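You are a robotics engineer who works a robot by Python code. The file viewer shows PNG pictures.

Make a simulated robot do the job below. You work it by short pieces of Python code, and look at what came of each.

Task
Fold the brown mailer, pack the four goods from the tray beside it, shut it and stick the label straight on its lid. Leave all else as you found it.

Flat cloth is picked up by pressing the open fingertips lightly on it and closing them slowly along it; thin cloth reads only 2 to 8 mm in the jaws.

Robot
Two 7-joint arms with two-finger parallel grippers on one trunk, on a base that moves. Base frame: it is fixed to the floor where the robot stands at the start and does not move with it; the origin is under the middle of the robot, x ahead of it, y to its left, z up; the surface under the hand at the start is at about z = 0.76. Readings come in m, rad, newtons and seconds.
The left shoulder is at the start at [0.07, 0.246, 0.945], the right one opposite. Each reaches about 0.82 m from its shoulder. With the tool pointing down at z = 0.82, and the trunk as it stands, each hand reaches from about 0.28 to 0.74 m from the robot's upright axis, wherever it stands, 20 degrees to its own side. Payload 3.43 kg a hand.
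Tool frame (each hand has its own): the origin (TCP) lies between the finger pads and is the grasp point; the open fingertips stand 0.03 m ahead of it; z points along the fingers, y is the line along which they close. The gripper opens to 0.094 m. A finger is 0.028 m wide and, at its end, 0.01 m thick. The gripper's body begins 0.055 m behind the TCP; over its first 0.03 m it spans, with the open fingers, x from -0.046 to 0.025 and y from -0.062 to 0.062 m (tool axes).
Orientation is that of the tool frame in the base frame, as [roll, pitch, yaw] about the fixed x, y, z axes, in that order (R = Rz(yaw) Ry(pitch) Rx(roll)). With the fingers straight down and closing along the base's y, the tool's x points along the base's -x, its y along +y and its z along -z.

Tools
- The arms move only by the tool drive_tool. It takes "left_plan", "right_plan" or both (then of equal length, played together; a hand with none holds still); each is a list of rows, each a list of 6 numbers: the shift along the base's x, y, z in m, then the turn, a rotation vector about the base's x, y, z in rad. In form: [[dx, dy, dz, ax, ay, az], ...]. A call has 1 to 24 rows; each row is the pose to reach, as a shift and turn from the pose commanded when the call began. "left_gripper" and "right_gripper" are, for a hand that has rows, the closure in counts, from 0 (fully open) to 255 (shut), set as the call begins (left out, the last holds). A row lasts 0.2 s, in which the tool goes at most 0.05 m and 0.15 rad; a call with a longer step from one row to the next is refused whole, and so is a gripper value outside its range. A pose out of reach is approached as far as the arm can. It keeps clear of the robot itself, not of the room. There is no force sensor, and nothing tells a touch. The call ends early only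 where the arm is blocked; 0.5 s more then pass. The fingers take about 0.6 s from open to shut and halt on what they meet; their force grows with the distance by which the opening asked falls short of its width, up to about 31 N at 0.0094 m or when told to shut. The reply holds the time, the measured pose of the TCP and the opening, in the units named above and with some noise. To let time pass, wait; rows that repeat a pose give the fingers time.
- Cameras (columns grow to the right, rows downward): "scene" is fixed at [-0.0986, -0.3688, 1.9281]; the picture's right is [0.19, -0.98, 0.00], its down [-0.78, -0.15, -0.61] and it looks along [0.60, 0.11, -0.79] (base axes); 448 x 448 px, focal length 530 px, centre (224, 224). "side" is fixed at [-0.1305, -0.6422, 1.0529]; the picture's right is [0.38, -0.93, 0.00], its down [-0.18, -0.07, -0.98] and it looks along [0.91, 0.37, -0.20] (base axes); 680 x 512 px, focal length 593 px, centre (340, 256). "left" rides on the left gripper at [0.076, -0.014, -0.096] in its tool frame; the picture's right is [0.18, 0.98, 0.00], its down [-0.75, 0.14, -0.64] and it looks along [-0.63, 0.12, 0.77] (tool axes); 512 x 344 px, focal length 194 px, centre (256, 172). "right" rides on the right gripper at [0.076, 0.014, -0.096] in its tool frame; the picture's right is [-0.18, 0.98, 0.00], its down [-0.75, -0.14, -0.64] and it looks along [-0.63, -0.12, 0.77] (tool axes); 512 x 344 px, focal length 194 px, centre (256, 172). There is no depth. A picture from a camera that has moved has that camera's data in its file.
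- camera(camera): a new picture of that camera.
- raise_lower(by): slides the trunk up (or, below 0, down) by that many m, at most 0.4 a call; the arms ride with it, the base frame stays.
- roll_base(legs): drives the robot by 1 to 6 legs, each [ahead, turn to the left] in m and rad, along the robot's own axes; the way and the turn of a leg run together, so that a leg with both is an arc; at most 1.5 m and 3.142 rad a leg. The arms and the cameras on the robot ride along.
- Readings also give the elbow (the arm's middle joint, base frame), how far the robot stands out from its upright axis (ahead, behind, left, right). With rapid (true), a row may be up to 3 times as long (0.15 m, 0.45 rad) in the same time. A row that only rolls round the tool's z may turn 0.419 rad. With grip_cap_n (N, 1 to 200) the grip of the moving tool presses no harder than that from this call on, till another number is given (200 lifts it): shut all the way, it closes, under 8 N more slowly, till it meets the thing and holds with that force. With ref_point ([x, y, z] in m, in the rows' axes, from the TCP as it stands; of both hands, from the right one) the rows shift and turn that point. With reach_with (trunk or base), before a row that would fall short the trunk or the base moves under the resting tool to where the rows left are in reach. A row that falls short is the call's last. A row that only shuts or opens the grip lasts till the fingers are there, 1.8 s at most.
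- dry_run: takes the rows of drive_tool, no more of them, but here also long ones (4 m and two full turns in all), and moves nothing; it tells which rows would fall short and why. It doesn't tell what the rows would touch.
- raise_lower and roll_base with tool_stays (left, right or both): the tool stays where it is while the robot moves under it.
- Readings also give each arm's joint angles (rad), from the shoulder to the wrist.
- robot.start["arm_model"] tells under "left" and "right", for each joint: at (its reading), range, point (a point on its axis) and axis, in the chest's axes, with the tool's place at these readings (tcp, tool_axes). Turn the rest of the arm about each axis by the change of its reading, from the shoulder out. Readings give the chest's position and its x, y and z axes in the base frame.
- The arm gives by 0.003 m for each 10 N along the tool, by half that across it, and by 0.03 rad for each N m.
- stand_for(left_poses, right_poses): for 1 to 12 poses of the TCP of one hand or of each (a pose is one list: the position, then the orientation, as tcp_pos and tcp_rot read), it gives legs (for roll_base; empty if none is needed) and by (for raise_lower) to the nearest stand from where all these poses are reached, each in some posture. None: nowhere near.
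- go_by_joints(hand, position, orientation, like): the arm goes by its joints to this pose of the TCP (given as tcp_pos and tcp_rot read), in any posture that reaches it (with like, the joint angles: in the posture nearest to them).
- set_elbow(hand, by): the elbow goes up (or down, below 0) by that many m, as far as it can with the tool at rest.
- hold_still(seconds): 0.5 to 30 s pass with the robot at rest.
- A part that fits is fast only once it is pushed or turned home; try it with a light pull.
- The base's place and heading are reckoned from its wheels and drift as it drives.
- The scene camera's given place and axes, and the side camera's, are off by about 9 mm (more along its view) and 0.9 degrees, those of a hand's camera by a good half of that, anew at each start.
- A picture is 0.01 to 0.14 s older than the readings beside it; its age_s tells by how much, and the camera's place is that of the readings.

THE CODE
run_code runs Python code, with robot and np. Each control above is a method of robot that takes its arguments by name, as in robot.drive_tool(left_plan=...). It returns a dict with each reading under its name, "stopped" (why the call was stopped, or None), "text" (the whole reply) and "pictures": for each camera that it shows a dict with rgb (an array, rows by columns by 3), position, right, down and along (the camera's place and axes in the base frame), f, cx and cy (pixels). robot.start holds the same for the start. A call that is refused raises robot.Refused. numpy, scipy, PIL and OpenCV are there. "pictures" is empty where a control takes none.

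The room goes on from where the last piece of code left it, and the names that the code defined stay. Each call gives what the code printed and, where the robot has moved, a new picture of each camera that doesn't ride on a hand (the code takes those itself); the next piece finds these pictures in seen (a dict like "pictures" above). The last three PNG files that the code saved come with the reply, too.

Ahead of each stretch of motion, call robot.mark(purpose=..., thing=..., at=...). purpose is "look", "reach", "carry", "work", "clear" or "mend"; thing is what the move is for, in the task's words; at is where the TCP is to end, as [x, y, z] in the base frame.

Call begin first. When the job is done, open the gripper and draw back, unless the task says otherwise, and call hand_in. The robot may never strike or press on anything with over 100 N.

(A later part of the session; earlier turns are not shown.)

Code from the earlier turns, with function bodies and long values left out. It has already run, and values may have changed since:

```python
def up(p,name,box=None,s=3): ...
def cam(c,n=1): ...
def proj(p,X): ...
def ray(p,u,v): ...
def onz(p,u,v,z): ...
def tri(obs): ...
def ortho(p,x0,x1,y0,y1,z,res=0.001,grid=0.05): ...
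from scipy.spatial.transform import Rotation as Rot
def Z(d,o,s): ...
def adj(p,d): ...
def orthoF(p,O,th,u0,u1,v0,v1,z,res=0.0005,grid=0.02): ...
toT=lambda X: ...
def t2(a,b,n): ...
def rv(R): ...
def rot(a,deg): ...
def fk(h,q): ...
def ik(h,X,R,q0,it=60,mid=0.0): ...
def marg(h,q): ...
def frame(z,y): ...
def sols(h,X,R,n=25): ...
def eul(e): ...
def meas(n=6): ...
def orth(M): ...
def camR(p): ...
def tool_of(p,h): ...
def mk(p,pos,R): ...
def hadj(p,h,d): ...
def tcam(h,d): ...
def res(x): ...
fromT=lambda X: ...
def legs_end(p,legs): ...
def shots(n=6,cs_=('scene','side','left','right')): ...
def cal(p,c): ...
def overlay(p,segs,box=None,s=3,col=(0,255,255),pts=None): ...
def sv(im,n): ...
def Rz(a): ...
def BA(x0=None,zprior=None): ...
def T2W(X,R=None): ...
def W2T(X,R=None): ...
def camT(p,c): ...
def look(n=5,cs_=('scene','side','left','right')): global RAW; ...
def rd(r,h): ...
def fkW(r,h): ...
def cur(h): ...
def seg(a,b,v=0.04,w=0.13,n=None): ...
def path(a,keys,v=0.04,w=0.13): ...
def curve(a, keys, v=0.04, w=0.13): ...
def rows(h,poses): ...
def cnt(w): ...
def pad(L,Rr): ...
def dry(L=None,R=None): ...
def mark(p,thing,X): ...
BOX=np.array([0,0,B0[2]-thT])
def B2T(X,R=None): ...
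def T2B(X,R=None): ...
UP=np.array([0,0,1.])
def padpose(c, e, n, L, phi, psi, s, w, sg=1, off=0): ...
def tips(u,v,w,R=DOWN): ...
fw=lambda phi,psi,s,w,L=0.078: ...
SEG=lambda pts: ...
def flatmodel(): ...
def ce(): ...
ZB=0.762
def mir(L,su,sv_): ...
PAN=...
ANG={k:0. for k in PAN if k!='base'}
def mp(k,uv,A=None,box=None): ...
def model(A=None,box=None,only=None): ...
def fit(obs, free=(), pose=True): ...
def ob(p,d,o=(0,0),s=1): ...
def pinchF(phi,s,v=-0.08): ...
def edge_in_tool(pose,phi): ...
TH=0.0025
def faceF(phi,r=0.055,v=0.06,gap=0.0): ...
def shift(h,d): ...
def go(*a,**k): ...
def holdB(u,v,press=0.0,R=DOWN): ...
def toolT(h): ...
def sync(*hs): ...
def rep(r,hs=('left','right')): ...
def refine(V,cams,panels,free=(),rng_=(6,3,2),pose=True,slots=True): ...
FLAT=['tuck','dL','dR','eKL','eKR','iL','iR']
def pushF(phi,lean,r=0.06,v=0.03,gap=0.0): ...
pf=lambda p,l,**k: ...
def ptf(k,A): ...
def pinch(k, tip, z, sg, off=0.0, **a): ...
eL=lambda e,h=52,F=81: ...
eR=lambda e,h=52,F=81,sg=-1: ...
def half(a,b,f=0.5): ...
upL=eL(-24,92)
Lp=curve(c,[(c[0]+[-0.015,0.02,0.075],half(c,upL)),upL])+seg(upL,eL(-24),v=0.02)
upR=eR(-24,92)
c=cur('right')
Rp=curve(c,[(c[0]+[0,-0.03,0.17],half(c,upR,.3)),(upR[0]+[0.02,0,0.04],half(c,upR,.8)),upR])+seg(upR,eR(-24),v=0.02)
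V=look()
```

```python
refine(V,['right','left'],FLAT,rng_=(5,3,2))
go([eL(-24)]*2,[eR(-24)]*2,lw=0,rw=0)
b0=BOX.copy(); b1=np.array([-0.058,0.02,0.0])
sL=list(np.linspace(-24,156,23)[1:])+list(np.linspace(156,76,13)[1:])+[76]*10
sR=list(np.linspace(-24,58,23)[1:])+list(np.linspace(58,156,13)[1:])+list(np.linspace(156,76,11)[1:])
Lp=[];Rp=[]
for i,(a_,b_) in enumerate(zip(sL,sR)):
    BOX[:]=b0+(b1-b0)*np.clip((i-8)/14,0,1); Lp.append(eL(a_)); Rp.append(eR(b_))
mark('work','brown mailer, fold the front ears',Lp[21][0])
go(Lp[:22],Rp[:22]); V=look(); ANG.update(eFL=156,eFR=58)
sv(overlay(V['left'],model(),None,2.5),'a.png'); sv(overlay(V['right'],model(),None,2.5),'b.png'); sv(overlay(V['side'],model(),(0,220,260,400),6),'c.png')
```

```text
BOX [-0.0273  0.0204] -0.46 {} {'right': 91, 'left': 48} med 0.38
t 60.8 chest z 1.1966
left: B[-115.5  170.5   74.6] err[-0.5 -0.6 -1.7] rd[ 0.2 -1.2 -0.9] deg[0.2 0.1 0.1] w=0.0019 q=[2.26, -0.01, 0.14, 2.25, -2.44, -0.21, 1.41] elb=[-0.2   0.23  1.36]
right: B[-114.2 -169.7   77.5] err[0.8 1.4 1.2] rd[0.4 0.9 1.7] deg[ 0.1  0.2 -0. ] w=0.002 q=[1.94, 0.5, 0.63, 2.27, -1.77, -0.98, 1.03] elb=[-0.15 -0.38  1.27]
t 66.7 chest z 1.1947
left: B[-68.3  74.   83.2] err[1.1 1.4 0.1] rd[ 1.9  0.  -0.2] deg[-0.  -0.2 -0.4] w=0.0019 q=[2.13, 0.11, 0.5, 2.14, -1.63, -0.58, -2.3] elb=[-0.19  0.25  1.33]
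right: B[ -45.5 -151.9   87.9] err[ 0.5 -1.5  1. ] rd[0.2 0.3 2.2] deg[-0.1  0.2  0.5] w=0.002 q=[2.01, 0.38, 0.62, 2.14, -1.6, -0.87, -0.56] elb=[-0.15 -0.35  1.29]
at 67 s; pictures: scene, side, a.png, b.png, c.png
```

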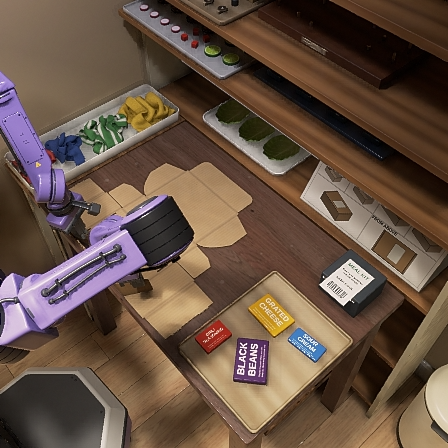

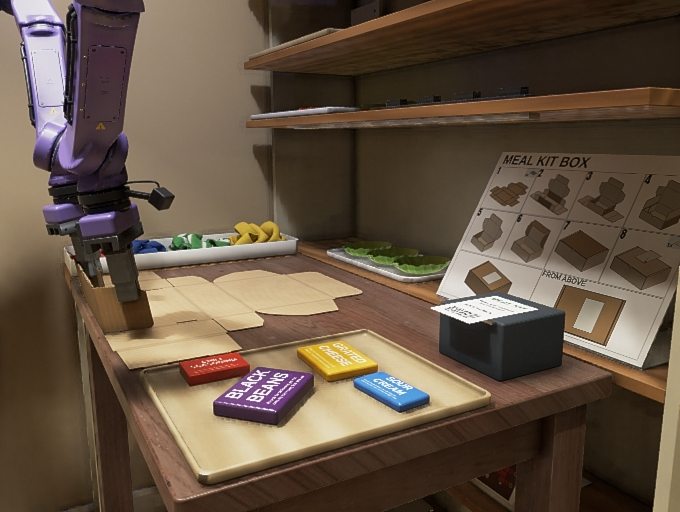

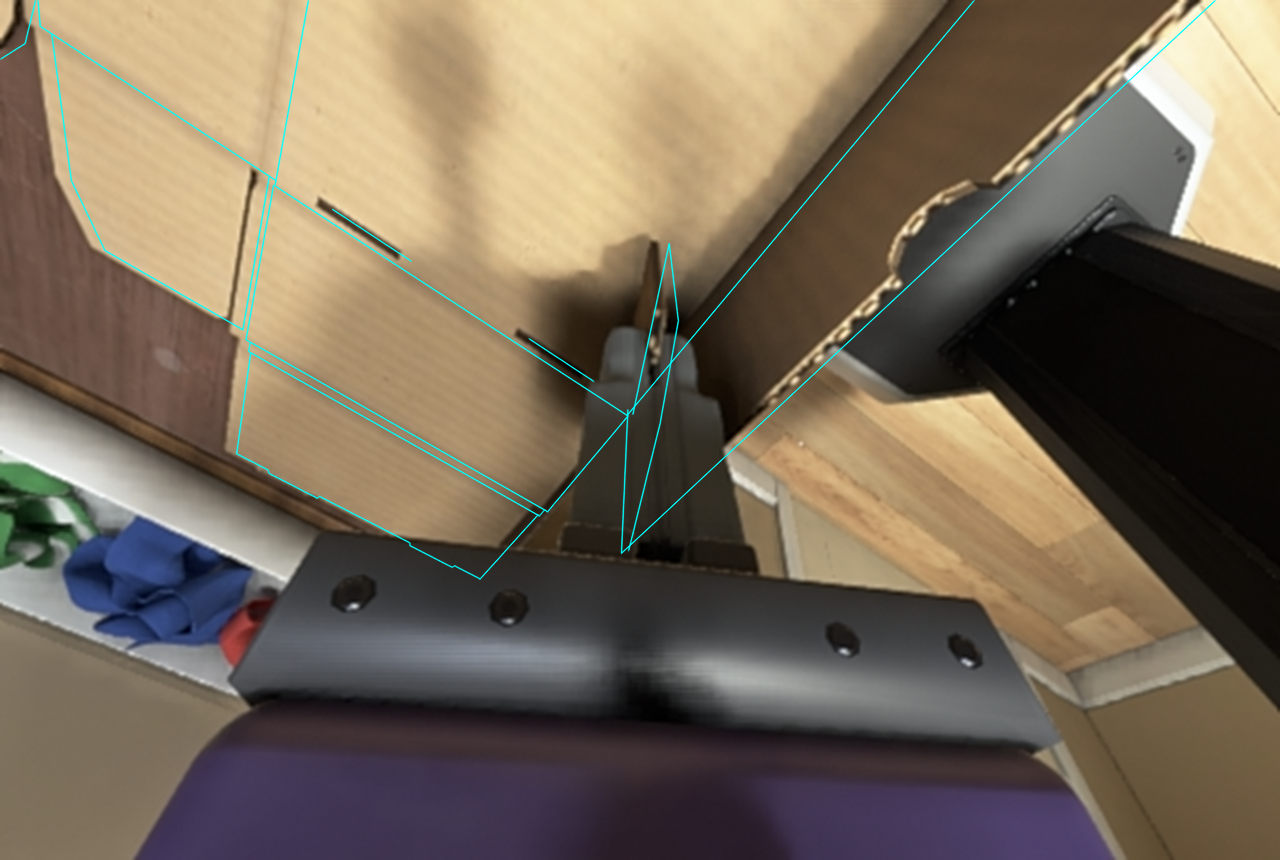

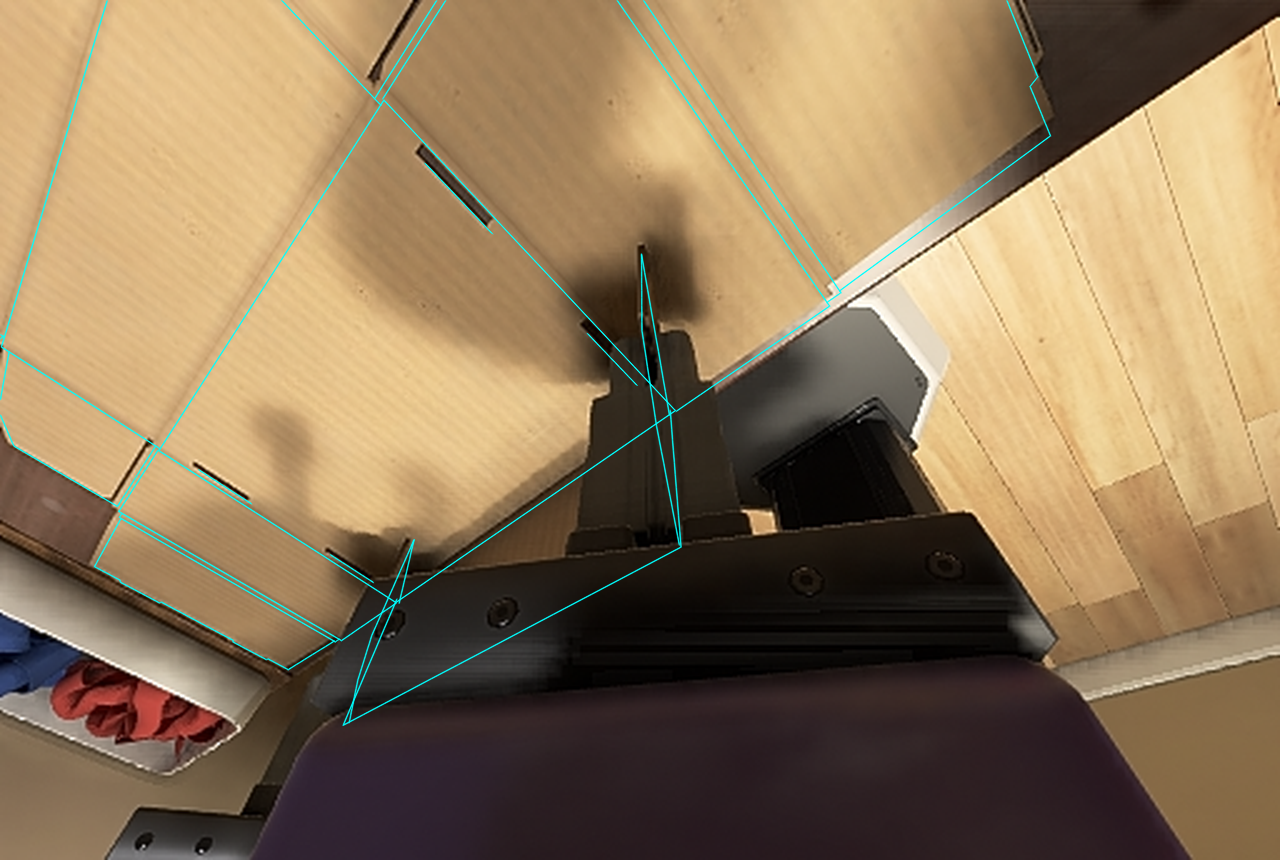

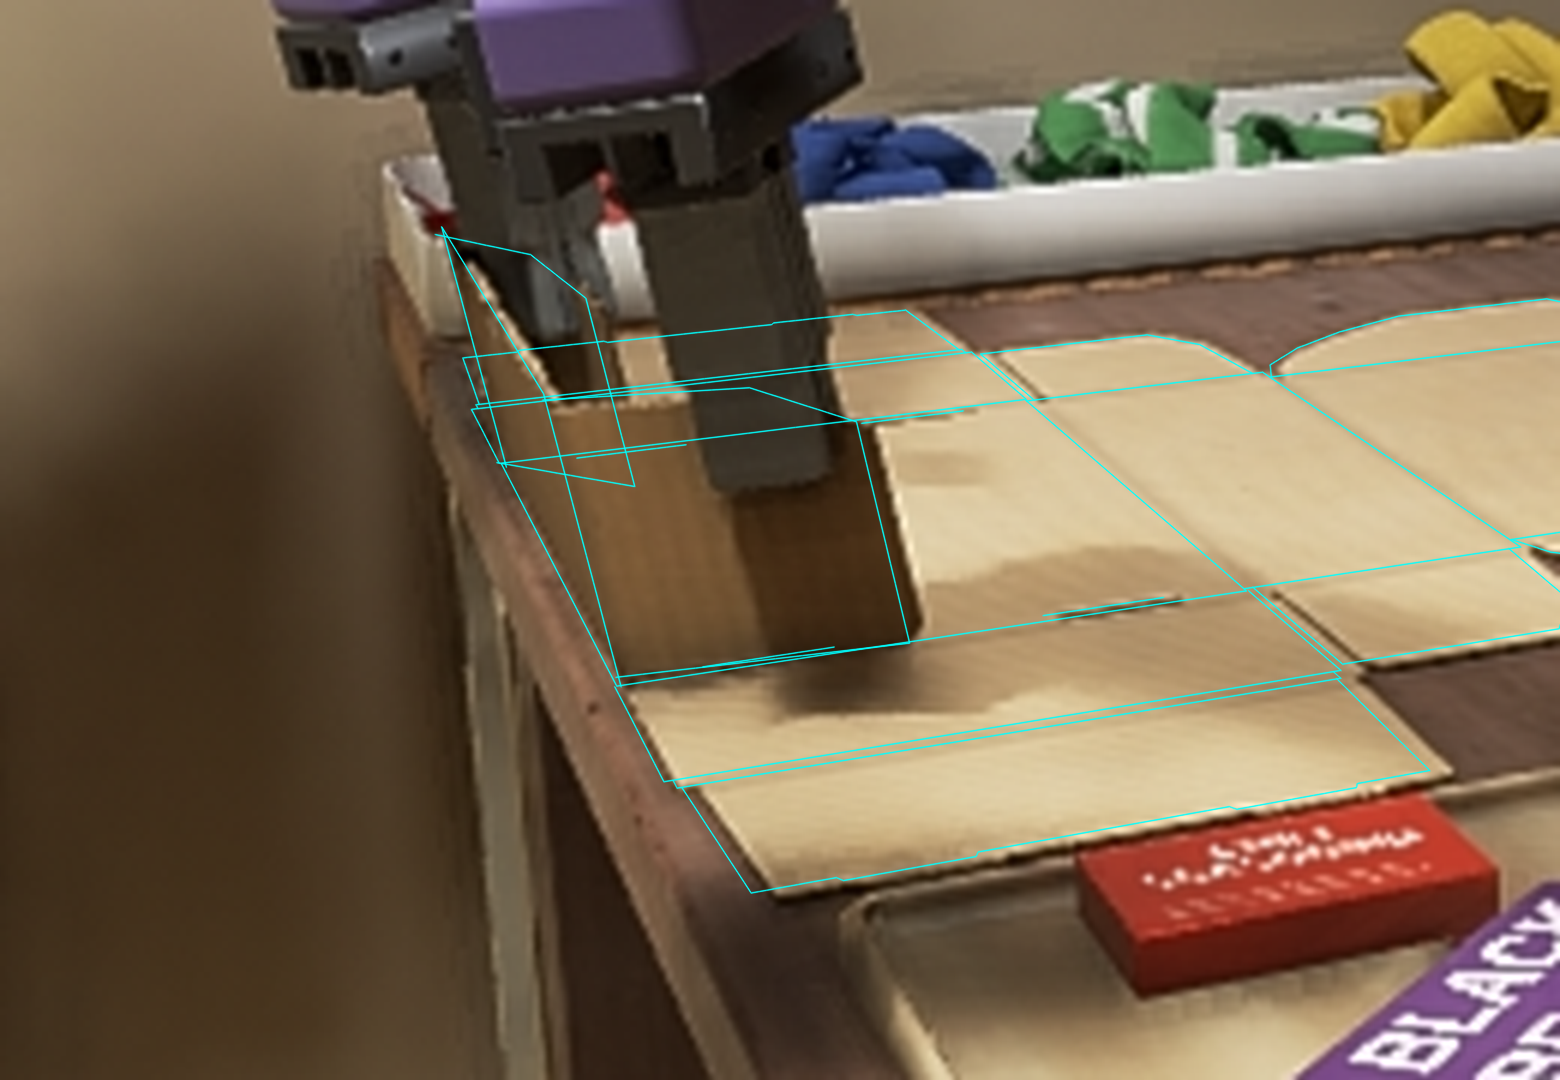

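```python
go(Lp[22:],Rp[22:],quiet=True)
mark('clear','brown mailer, front ears',Lp[-1][0])
go([Lp[-1]]*2,[Rp[-1]]*2,lw=0.05,rw=0.05)
V=look(); ANG.update(eFL=76,eFR=76); refine(V,['right','left'],FLAT,rng_=(7,4,2))
sv(overlay(V['left'],model(),None,2.5),'a.png'); sv(overlay(V['right'],model(),None,2.5),'b.png'); sv(overlay(V['side'],model(),(0,220,260,400),6),'c.png')
```

```text
t 72.8 chest z 1.1932
left: B[-40.7 135.5  88.6] err[0.9 0.6 0.7] rd[2.1 0.2 0.1] deg[ 0.  -0.1 -0.1] w=0.0502 q=[2.18, 0.26, 0.38, 2.13, -1.58, -0.52, -1.16] elb=[-0.2   0.3   1.34]
right: B[ -40.7 -134.7   88.9] err[0.8 0.1 1. ] rd[0.2 1.2 1.5] deg[-0.   0.3 -0.1] w=0.0498 q=[2.0, 0.34, 0.65, 2.11, -1.55, -0.87, -0.88] elb=[-0.15 -0.34  1.29]
BOX [-0.0619  0.02  ] 1.69 {} {'right': 14, 'left': 3} med 0.35
at 73 s; pictures: scene, side, a.png, b.png, c.png
```

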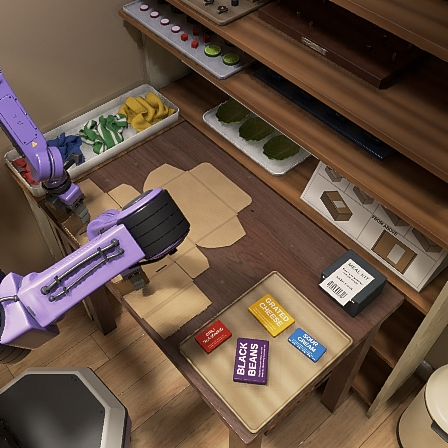

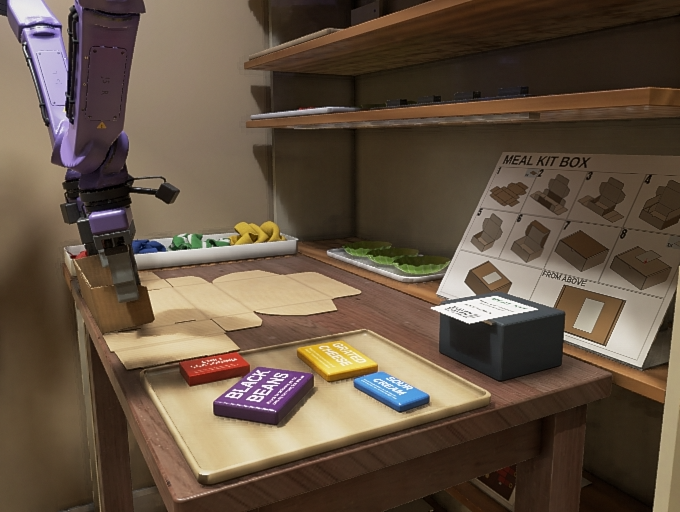

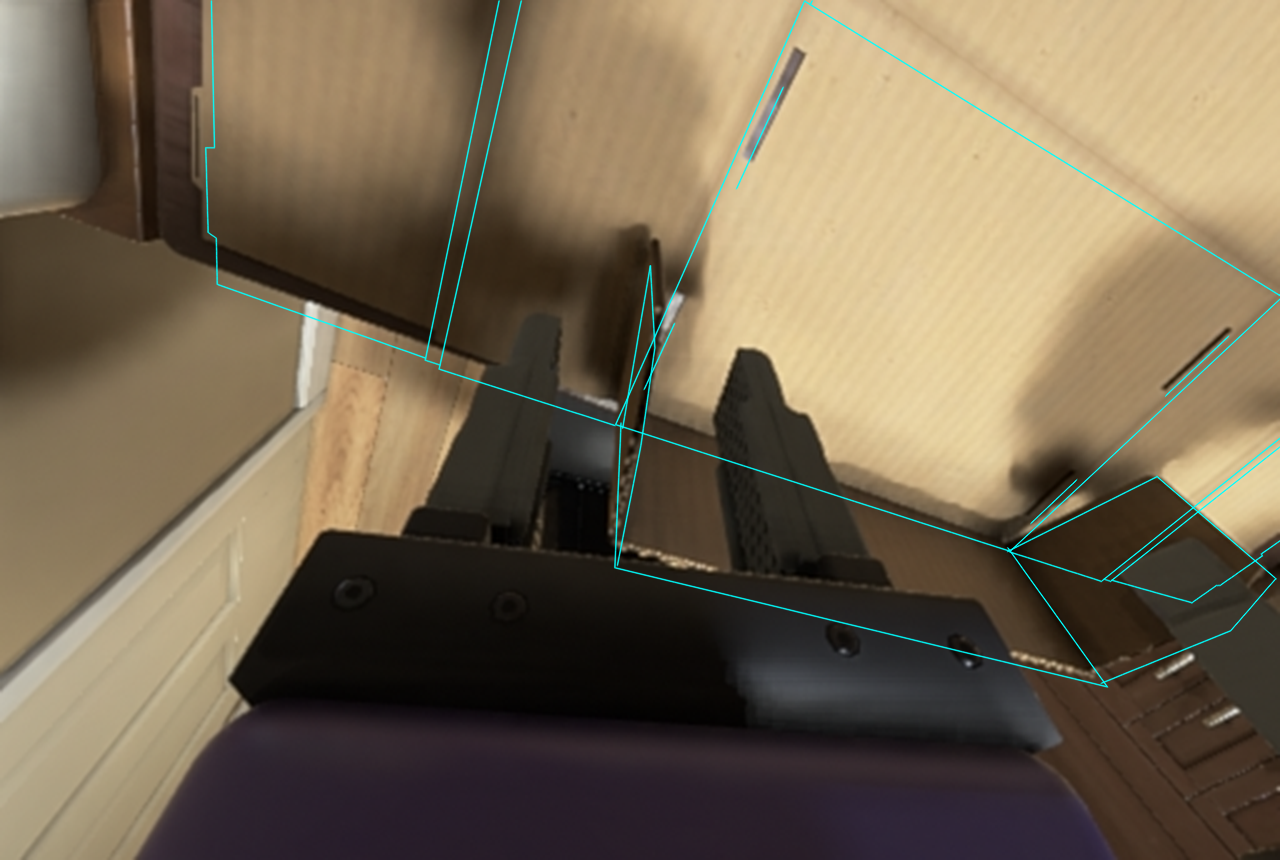

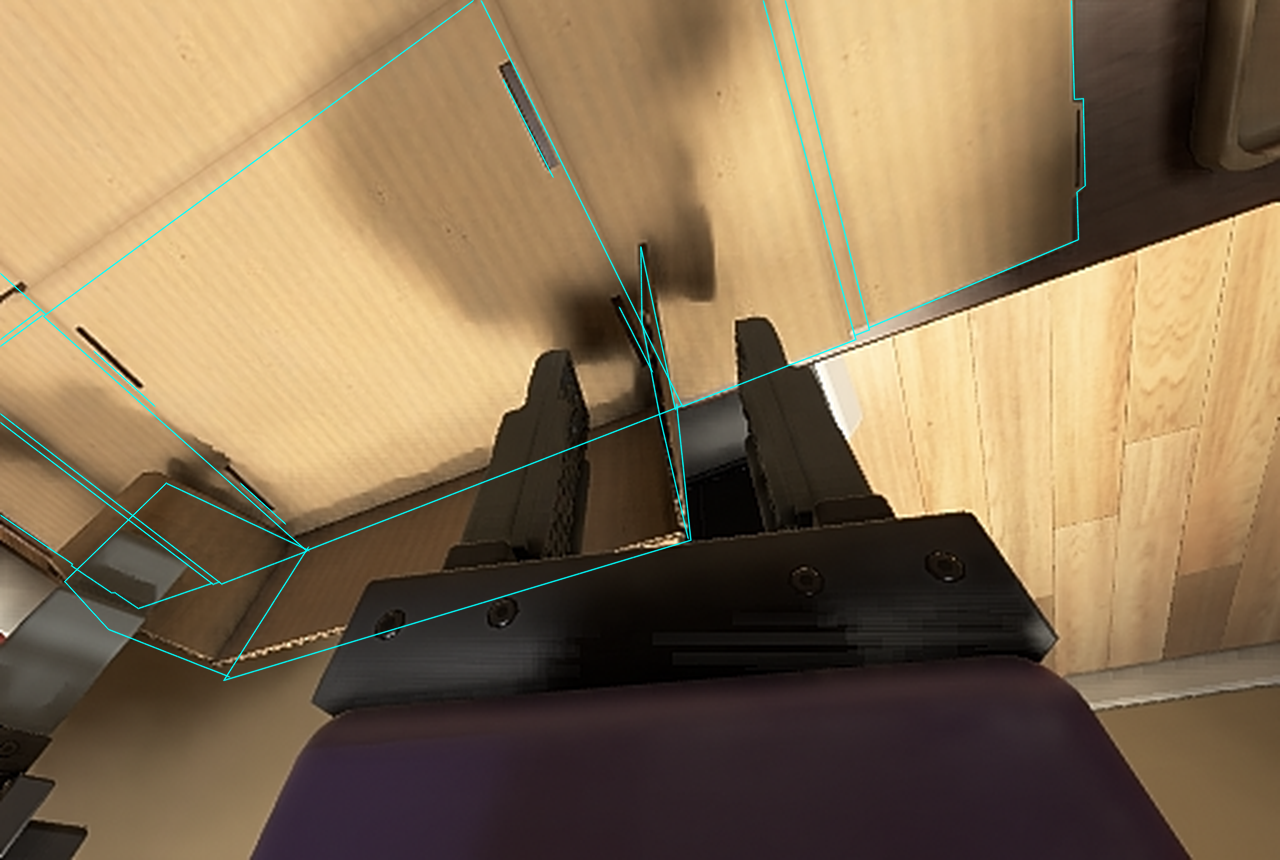

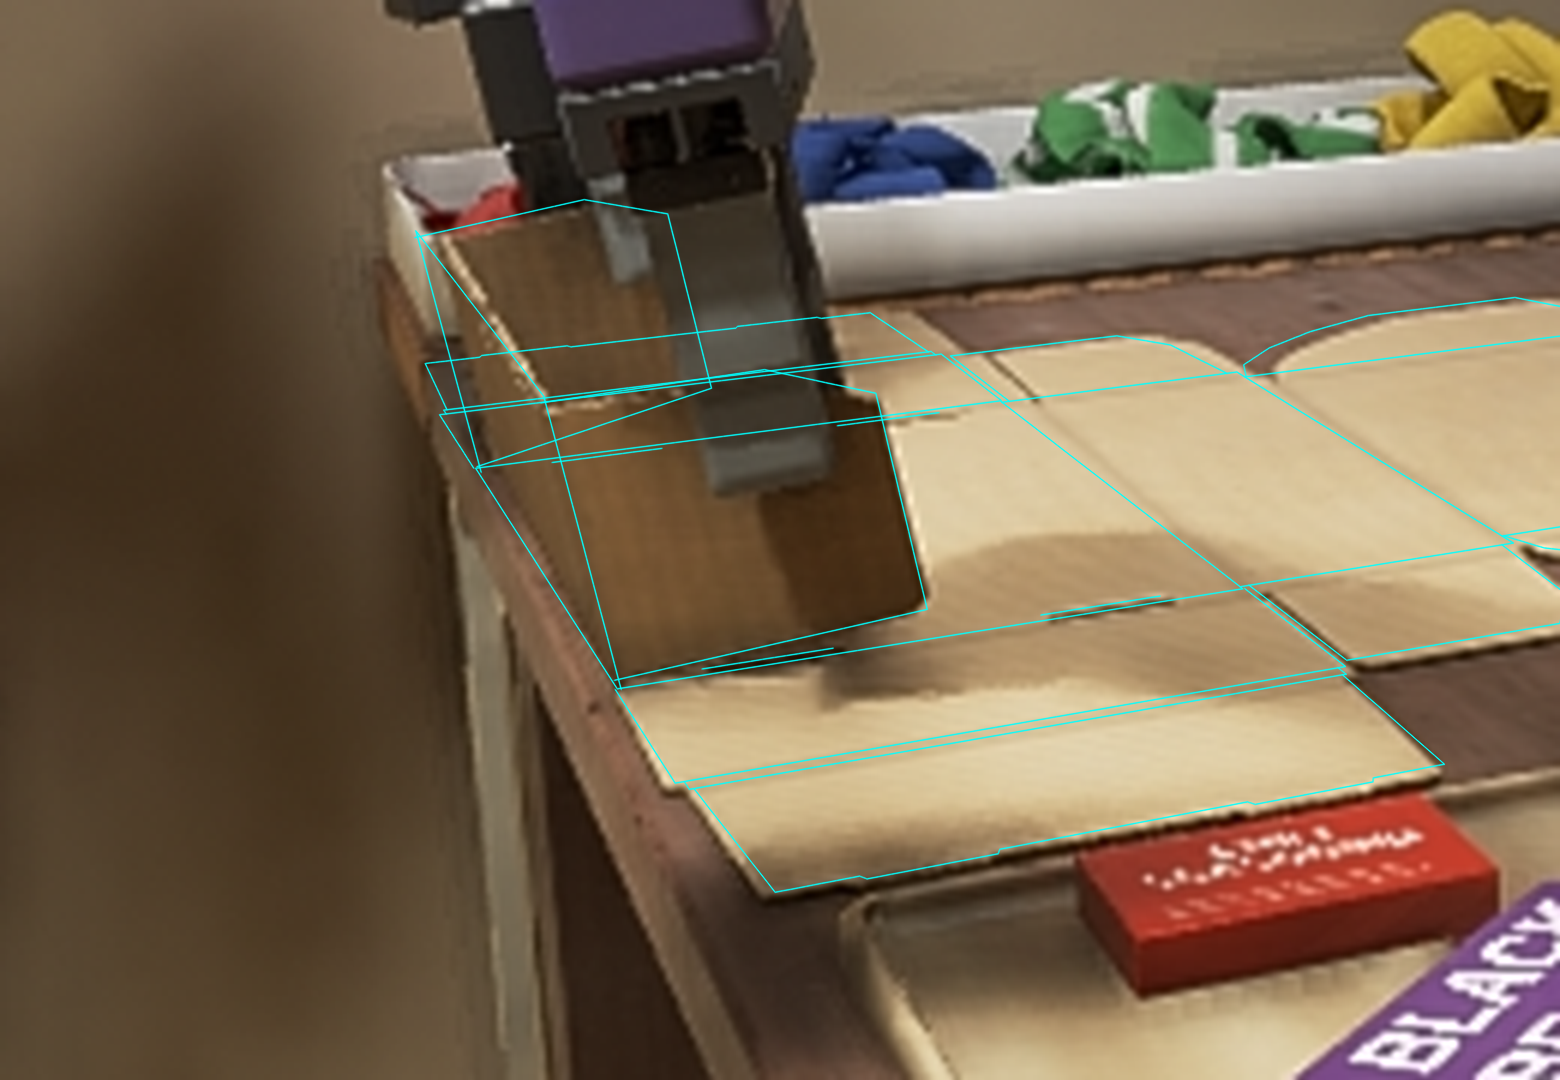

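```python
BOX[:]=[-0.055,0.02,0]; refine(V,['scene','side'],FLAT); print('hand:')
fit(ob(V['left'],{'l4':(799,50),'l3':(749,160),'s4':(1229,329),'s3':(1164,389)},s=2.5)+ob(V['right'],{'s4':(505,64),'s3':(553,169),'l4':(79,328),'l3':(141,386)},s=2.5))
def scoop(g,u0,hv,L,phi,lean,d=0.0,dz=0.0,w=0.094):
    # g=+1 left, -1 right; outer pad's tip on the flap's edge, d = radial interference
    X,R=padpose([u0,g*hv,-TH/2],[0,g,0],UP,L-d,phi,90-lean,-0.0008,w,sg=-g,off=TH/2)
    return X+[0,0,dz],R
sD=lambda g,*a,**k:scoop(g,0.0,0.209,0.0755,*a,**k)
print(sD(1,0,1.6)[1].round(2),T2B(sD(1,0,1.6)[0]))
def turn(c,t,f,sgn):
    # orientation part-way from c to t, turning about the vertical in the given sense
    d=t[1]@c[1].T; a=np.arctan2(d[1,0],d[0,0]); a=a%(2*np.pi) if sgn>0 else -((-a)%(2*np.pi))
    rest=rv(Rz(-a)@d); return Rz(a*f)@Rot.from_rotvec(rest*f).as_matrix()@c[1]
def swing(c,ctrl,t,sgn,f0=0.0,f1=1.0,v=0.04,w=0.14,n=None):
    from scipy.special import comb
    Pp=np.array([c[0]]+list(ctrl)+[t[0]]); m=len(Pp)-1; s=np.linspace(0,1,200)
    X=np.array([comb(m,i)*s**i*(1-s)**(m-i) for i in range(m+1)]).T@Pp
    f=np.clip((s-f0)/(f1-f0),0,1); Rs=[turn(c,t,k,sgn) for k in f]
    dr=np.array([np.linalg.norm(rv(b@a.T)) for a,b in zip(Rs[:-1],Rs[1:])])
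    cst=np.r_[0,np.cumsum(np.maximum(np.linalg.norm(np.diff(X,axis=0),axis=1)/v,dr/w))]; N=max(n or 0,int(np.ceil(cst[-1])))
    ss=np.interp(np.arange(1,N+1)*cst[-1]/N,cst,s)
    return [(np.array([np.interp(k,s,X[:,i]) for i in range(3)]),turn(c,t,np.clip((k-f0)/(f1-f0),0,1),sgn)) for k in ss]
PP={}
for h,g in(('left',1),('right',-1)):
    c=cur(h); t=sD(g,0,1.6,d=-0.005,dz=0.006)
    PP[h]=swing(c,[c[0]+[-0.01,0,0.09],c[0]+[0,0.03*g,0.09],t[0]+[0,0,0.17],t[0]+[0,0,0.13]],t,g,0.14,0.75)
    print(h,[(T2B(p[0])*1000).round().tolist() for p in PP[h][::3]])
dry(PP['left'],PP['right'])
```

```text
BOX [-0.0568  0.0179] 0.14 {} {'scene': 159, 'side': 166} med 0.2
hand:
BOX [-0.0557  0.0205] -0.11 {} res [1.6, 1.6, 0.7, -0.1, 2.6, 1.2, 2.4, 1.1, -1.1, 1.8, -1.2, 0.1, -1.5, 1.3, -1.5, 1.3]
[[-1.    0.   -0.  ]
 [ 0.    1.   -0.03]
 [ 0.   -0.03 -1.  ]] [6.34116073e-20 2.38378311e-01 2.96003086e-02]
left [[-47.0, 138.0, 127.0], [-45.0, 149.0, 154.0], [-40.0, 163.0, 167.0], [-33.0, 178.0, 175.0], [-25.0, 195.0, 177.0], [-17.0, 211.0, 175.0], [-10.0, 224.0, 165.0], [-5.0, 234.0, 148.0], [0.0, 243.0, 36.0]]
right [[-47.0, -139.0, 127.0], [-44.0, -151.0, 154.0], [-40.0, -164.0, 167.0], [-33.0, -179.0, 175.0], [-25.0, -196.0, 177.0], [-17.0, -211.0, 175.0], [-10.0, -224.0, 165.0], [-5.0, -234.0, 148.0], [-0.0, -243.0, 36.0]]
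25 rows: every row is in reach
at 73 s; pictures: scene, side
```

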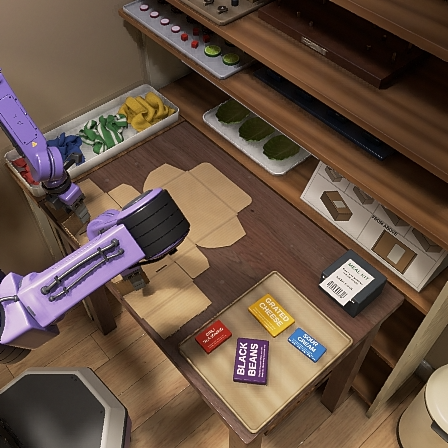

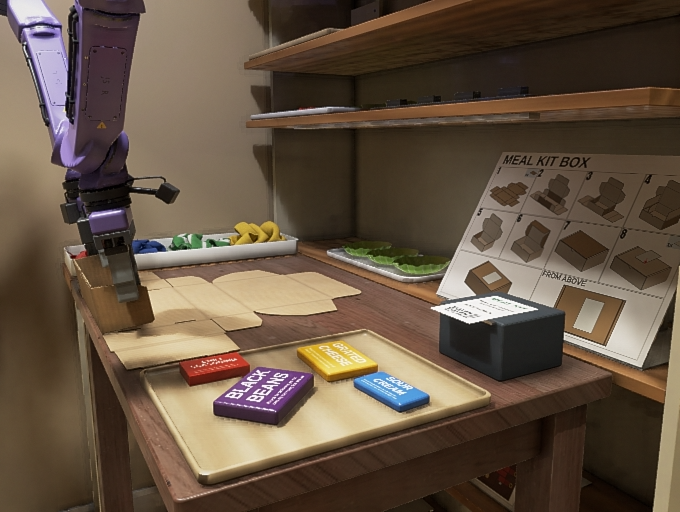

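```python
for h,g in(('left',1),('right',-1)):
    c=cur(h); t=sD(g,0,1.6,d=-0.005,dz=0.006)
    PP[h]=swing(c,[c[0]+[-0.01,0,0.075],c[0]+[0,0.04*g,0.06],t[0]+[0,0,0.11],t[0]+[0,0,0.09]],t,g,0.16,0.85)
    print(h,[(T2B(p[0])*1000).round().tolist() for p in PP[h][::3]])
mark('reach','brown mailer, side flaps',PP['right'][-1][0])
go(PP['left'],PP['right'],lw=0.094,rw=0.094)
V=look(); refine(V,['right','left'],FLAT,rng_=(5,3,2))
sv(overlay(V['left'],model(),(200,40,440,220),6),'a.png'); sv(overlay(V['right'],model(),(72,40,312,220),6),'b.png')
```

```text
left [[-47.0, 142.0, 125.0], [-43.0, 157.0, 139.0], [-37.0, 173.0, 144.0], [-29.0, 191.0, 143.0], [-20.0, 209.0, 138.0], [-12.0, 223.0, 129.0], [-6.0, 234.0, 115.0], [-2.0, 241.0, 94.0]]
right [[-47.0, -143.0, 125.0], [-43.0, -158.0, 139.0], [-37.0, -174.0, 144.0], [-28.0, -192.0, 143.0], [-20.0, -209.0, 138.0], [-12.0, -224.0, 129.0], [-5.0, -234.0, 115.0], [-2.0, -241.0, 94.0]]
t 78.1 chest z 1.1956
left: B[ -0.4 243.5  35.1] err[-0.4  0.1 -0.5] rd[-0.3 -0.  -0.3] deg[-0.1  0.1  0.2] w=0.0934 q=[2.04, 0.18, 0.04, 1.76, -0.22, -0.35, 0.19] elb=[-0.18  0.28  1.3 ]
right: B[-1.000e-01 -2.426e+02  3.570e+01] err[-0.1  0.7  0.1] rd[-1.3  0.5  0.9] deg[ 0.1 -0.3 -0.2] w=0.0941 q=[2.06, 0.18, 0.18, 1.89, -0.81, -0.31, 0.94] elb=[-0.15 -0.3   1.3 ]
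BOX [-0.055   0.0224] 0.03 {} {'right': 24, 'left': 36} med 0.57
at 78 s; pictures: scene, side, a.png, b.png
```

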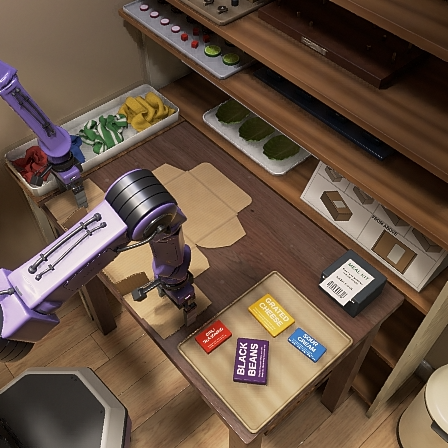

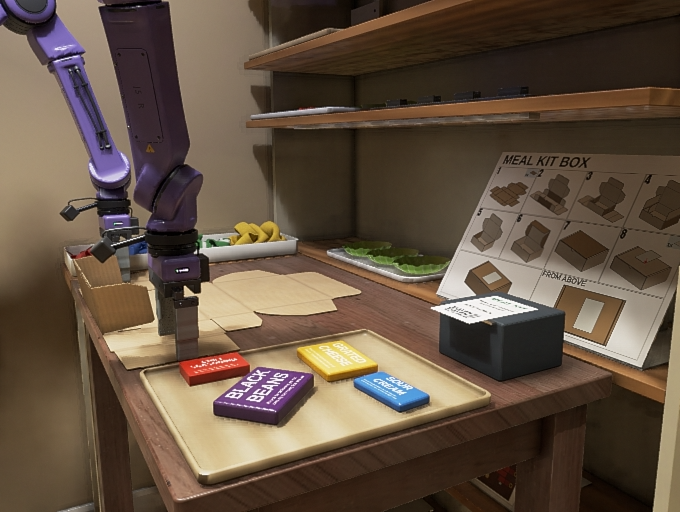

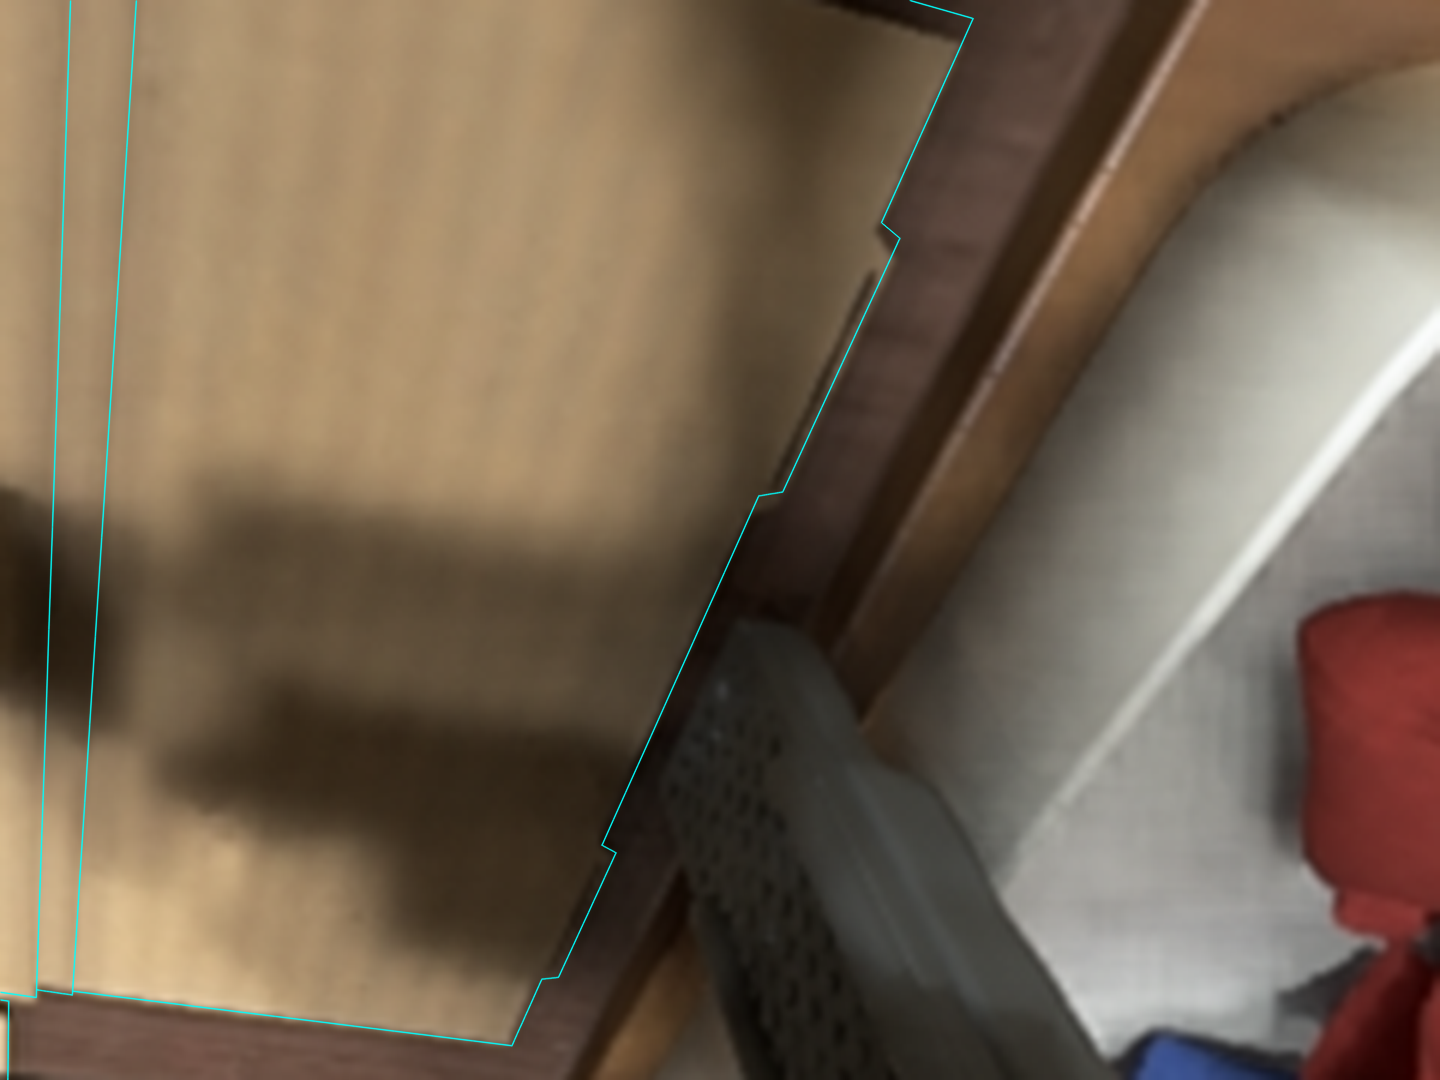

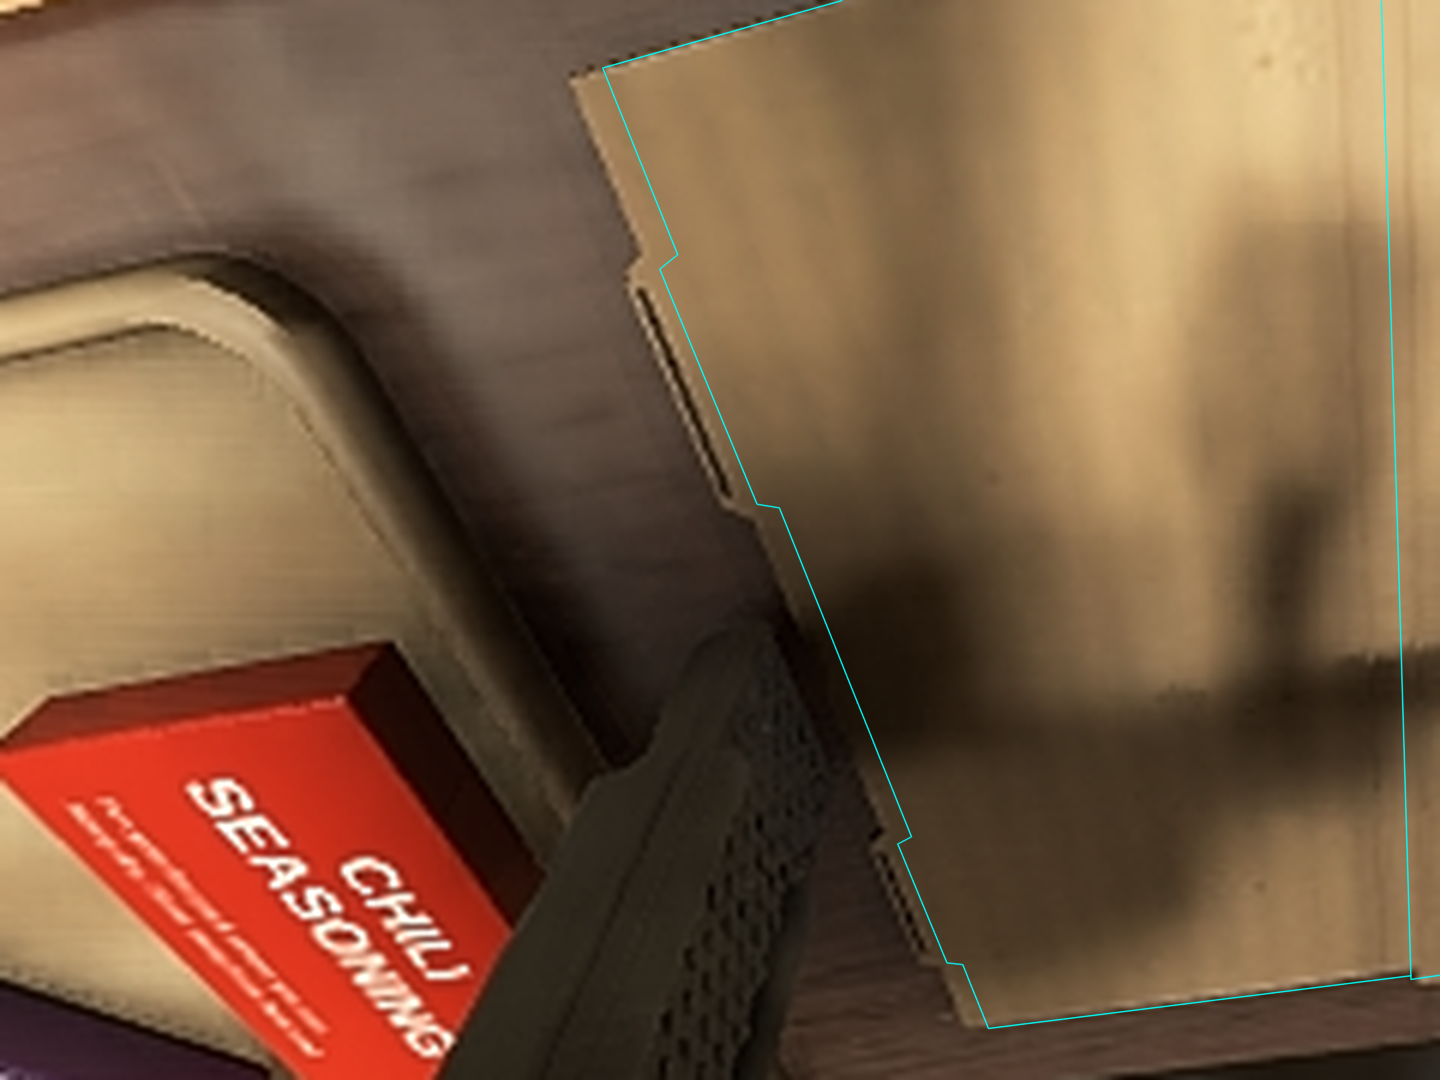

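```python
def bp(p,pts,o=(0,0),s=1,z=0.0): return np.array([T2B(onz(p,o[0]+u/s,o[1]+v/s,ZB+z))*1000 for u,v in pts]).round(1)
BOX[:]=[-0.055,0.021,0]
print(bp(V['right'],[(570,80),(643,252),(755,522),(885,840),(965,1025)],(72,40),6))
print(bp(V['left'],[(958,46),(878,229),(747,513),(508,1046)],(200,40),6))
print(bp(V['right'],[(1353,400),(1412,400)],(72,40),6))
```

```text
[[ -74.9 -286.7    0. ]
 [ -58.7 -286.6    0. ]
 [ -26.5 -286.7    0. ]
 [  28.1 -287.2    0. ]
 [  74.  -286.8    0. ]]
[[-73.4 285.7   0. ]
 [-57.5 285.9   0. ]
 [-25.8 285.5   0. ]
 [ 75.7 285.5   0. ]]
[[ -27.3 -212.3    0. ]
 [ -25.9 -205.4    0. ]]
at 78 s; pictures: none, as the robot has not moved
```

```python
BOX[:]=[-0.055,0.0204,0]
sD=lambda g,*a,**k:scoop(g,0.0,0.2105,0.0755,*a,**k)
def both(f): return f(1),f(-1)
L_,R_=both(lambda g:[sD(g,0,1.6,d=-0.004,dz=0.001),sD(g,0,1.6,d=-0.003,dz=-0.0022),sD(g,0,1.6,d=-0.0005,dz=-0.0022),sD(g,0,1.6,d=0.002,dz=-0.002)])
mark('work','brown mailer, lift the side flaps',sD(-1,30,0)[0])
go(L_,R_)
V=look(cs_=('right',)); sv(overlay(V['right'],[],(72,40,312,220),5),'c.png')
L_,R_=both(lambda g:[sD(g,2,-0.8,d=0.002,dz=-0.001),sD(g,4,-2.4,d=0.002),sD(g,7,-4.4,d=0.002),sD(g,12,-4,d=0.002),sD(g,18,-2.5,d=0.002),sD(g,24,-1,d=0.0021),sD(g,30,0,d=0.0022)])
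go(L_,R_)
V=look(); up(V['side'],'a.png',(40,200,300,400),5); sv(overlay(V['right'],[],(72,40,412,260),4),'b.png')
```

```text
t 79.2 chest z 1.1958
left: B[ -0.3 239.7  29.6] err[-0.3  1.9  2. ] rd[0.8 1.9 2. ] deg[-0. -0. -0.] w=0.0939 q=[2.02, 0.16, 0.05, 1.74, -0.22, -0.34, 0.19] elb=[-0.18  0.28  1.29]
right: B[  -0.8 -240.1   30. ] err[-0.8 -2.3  2.3] rd[ 0.1 -3.6  2.2] deg[-0.1 -0.3 -0.5] w=0.0941 q=[2.03, 0.16, 0.18, 1.87, -0.81, -0.31, 0.95] elb=[-0.14 -0.3   1.3 ]
t 81.1 chest z 1.1975
left: B[-1.000e-01  2.295e+02  6.540e+01] err[-0.1  1.9  0.3] rd[0.7 1.8 2.3] deg[ 0.6 -0.1  0. ] w=0.0939 q=[2.14, 0.09, 0.04, 1.83, -0.19, -0.37, 0.25] elb=[-0.19  0.26  1.33]
right: B[  -1.3 -228.9   66.8] err[-1.3 -1.3  1.6] rd[-0.4 -1.3  1.5] deg[-0.8 -0.3 -0.2] w=0.0941 q=[2.14, 0.14, 0.22, 1.93, -0.79, -0.4, 1.03] elb=[-0.15 -0.29  1.33]
at 81 s; pictures: scene, side, c.png, a.png, b.png
```

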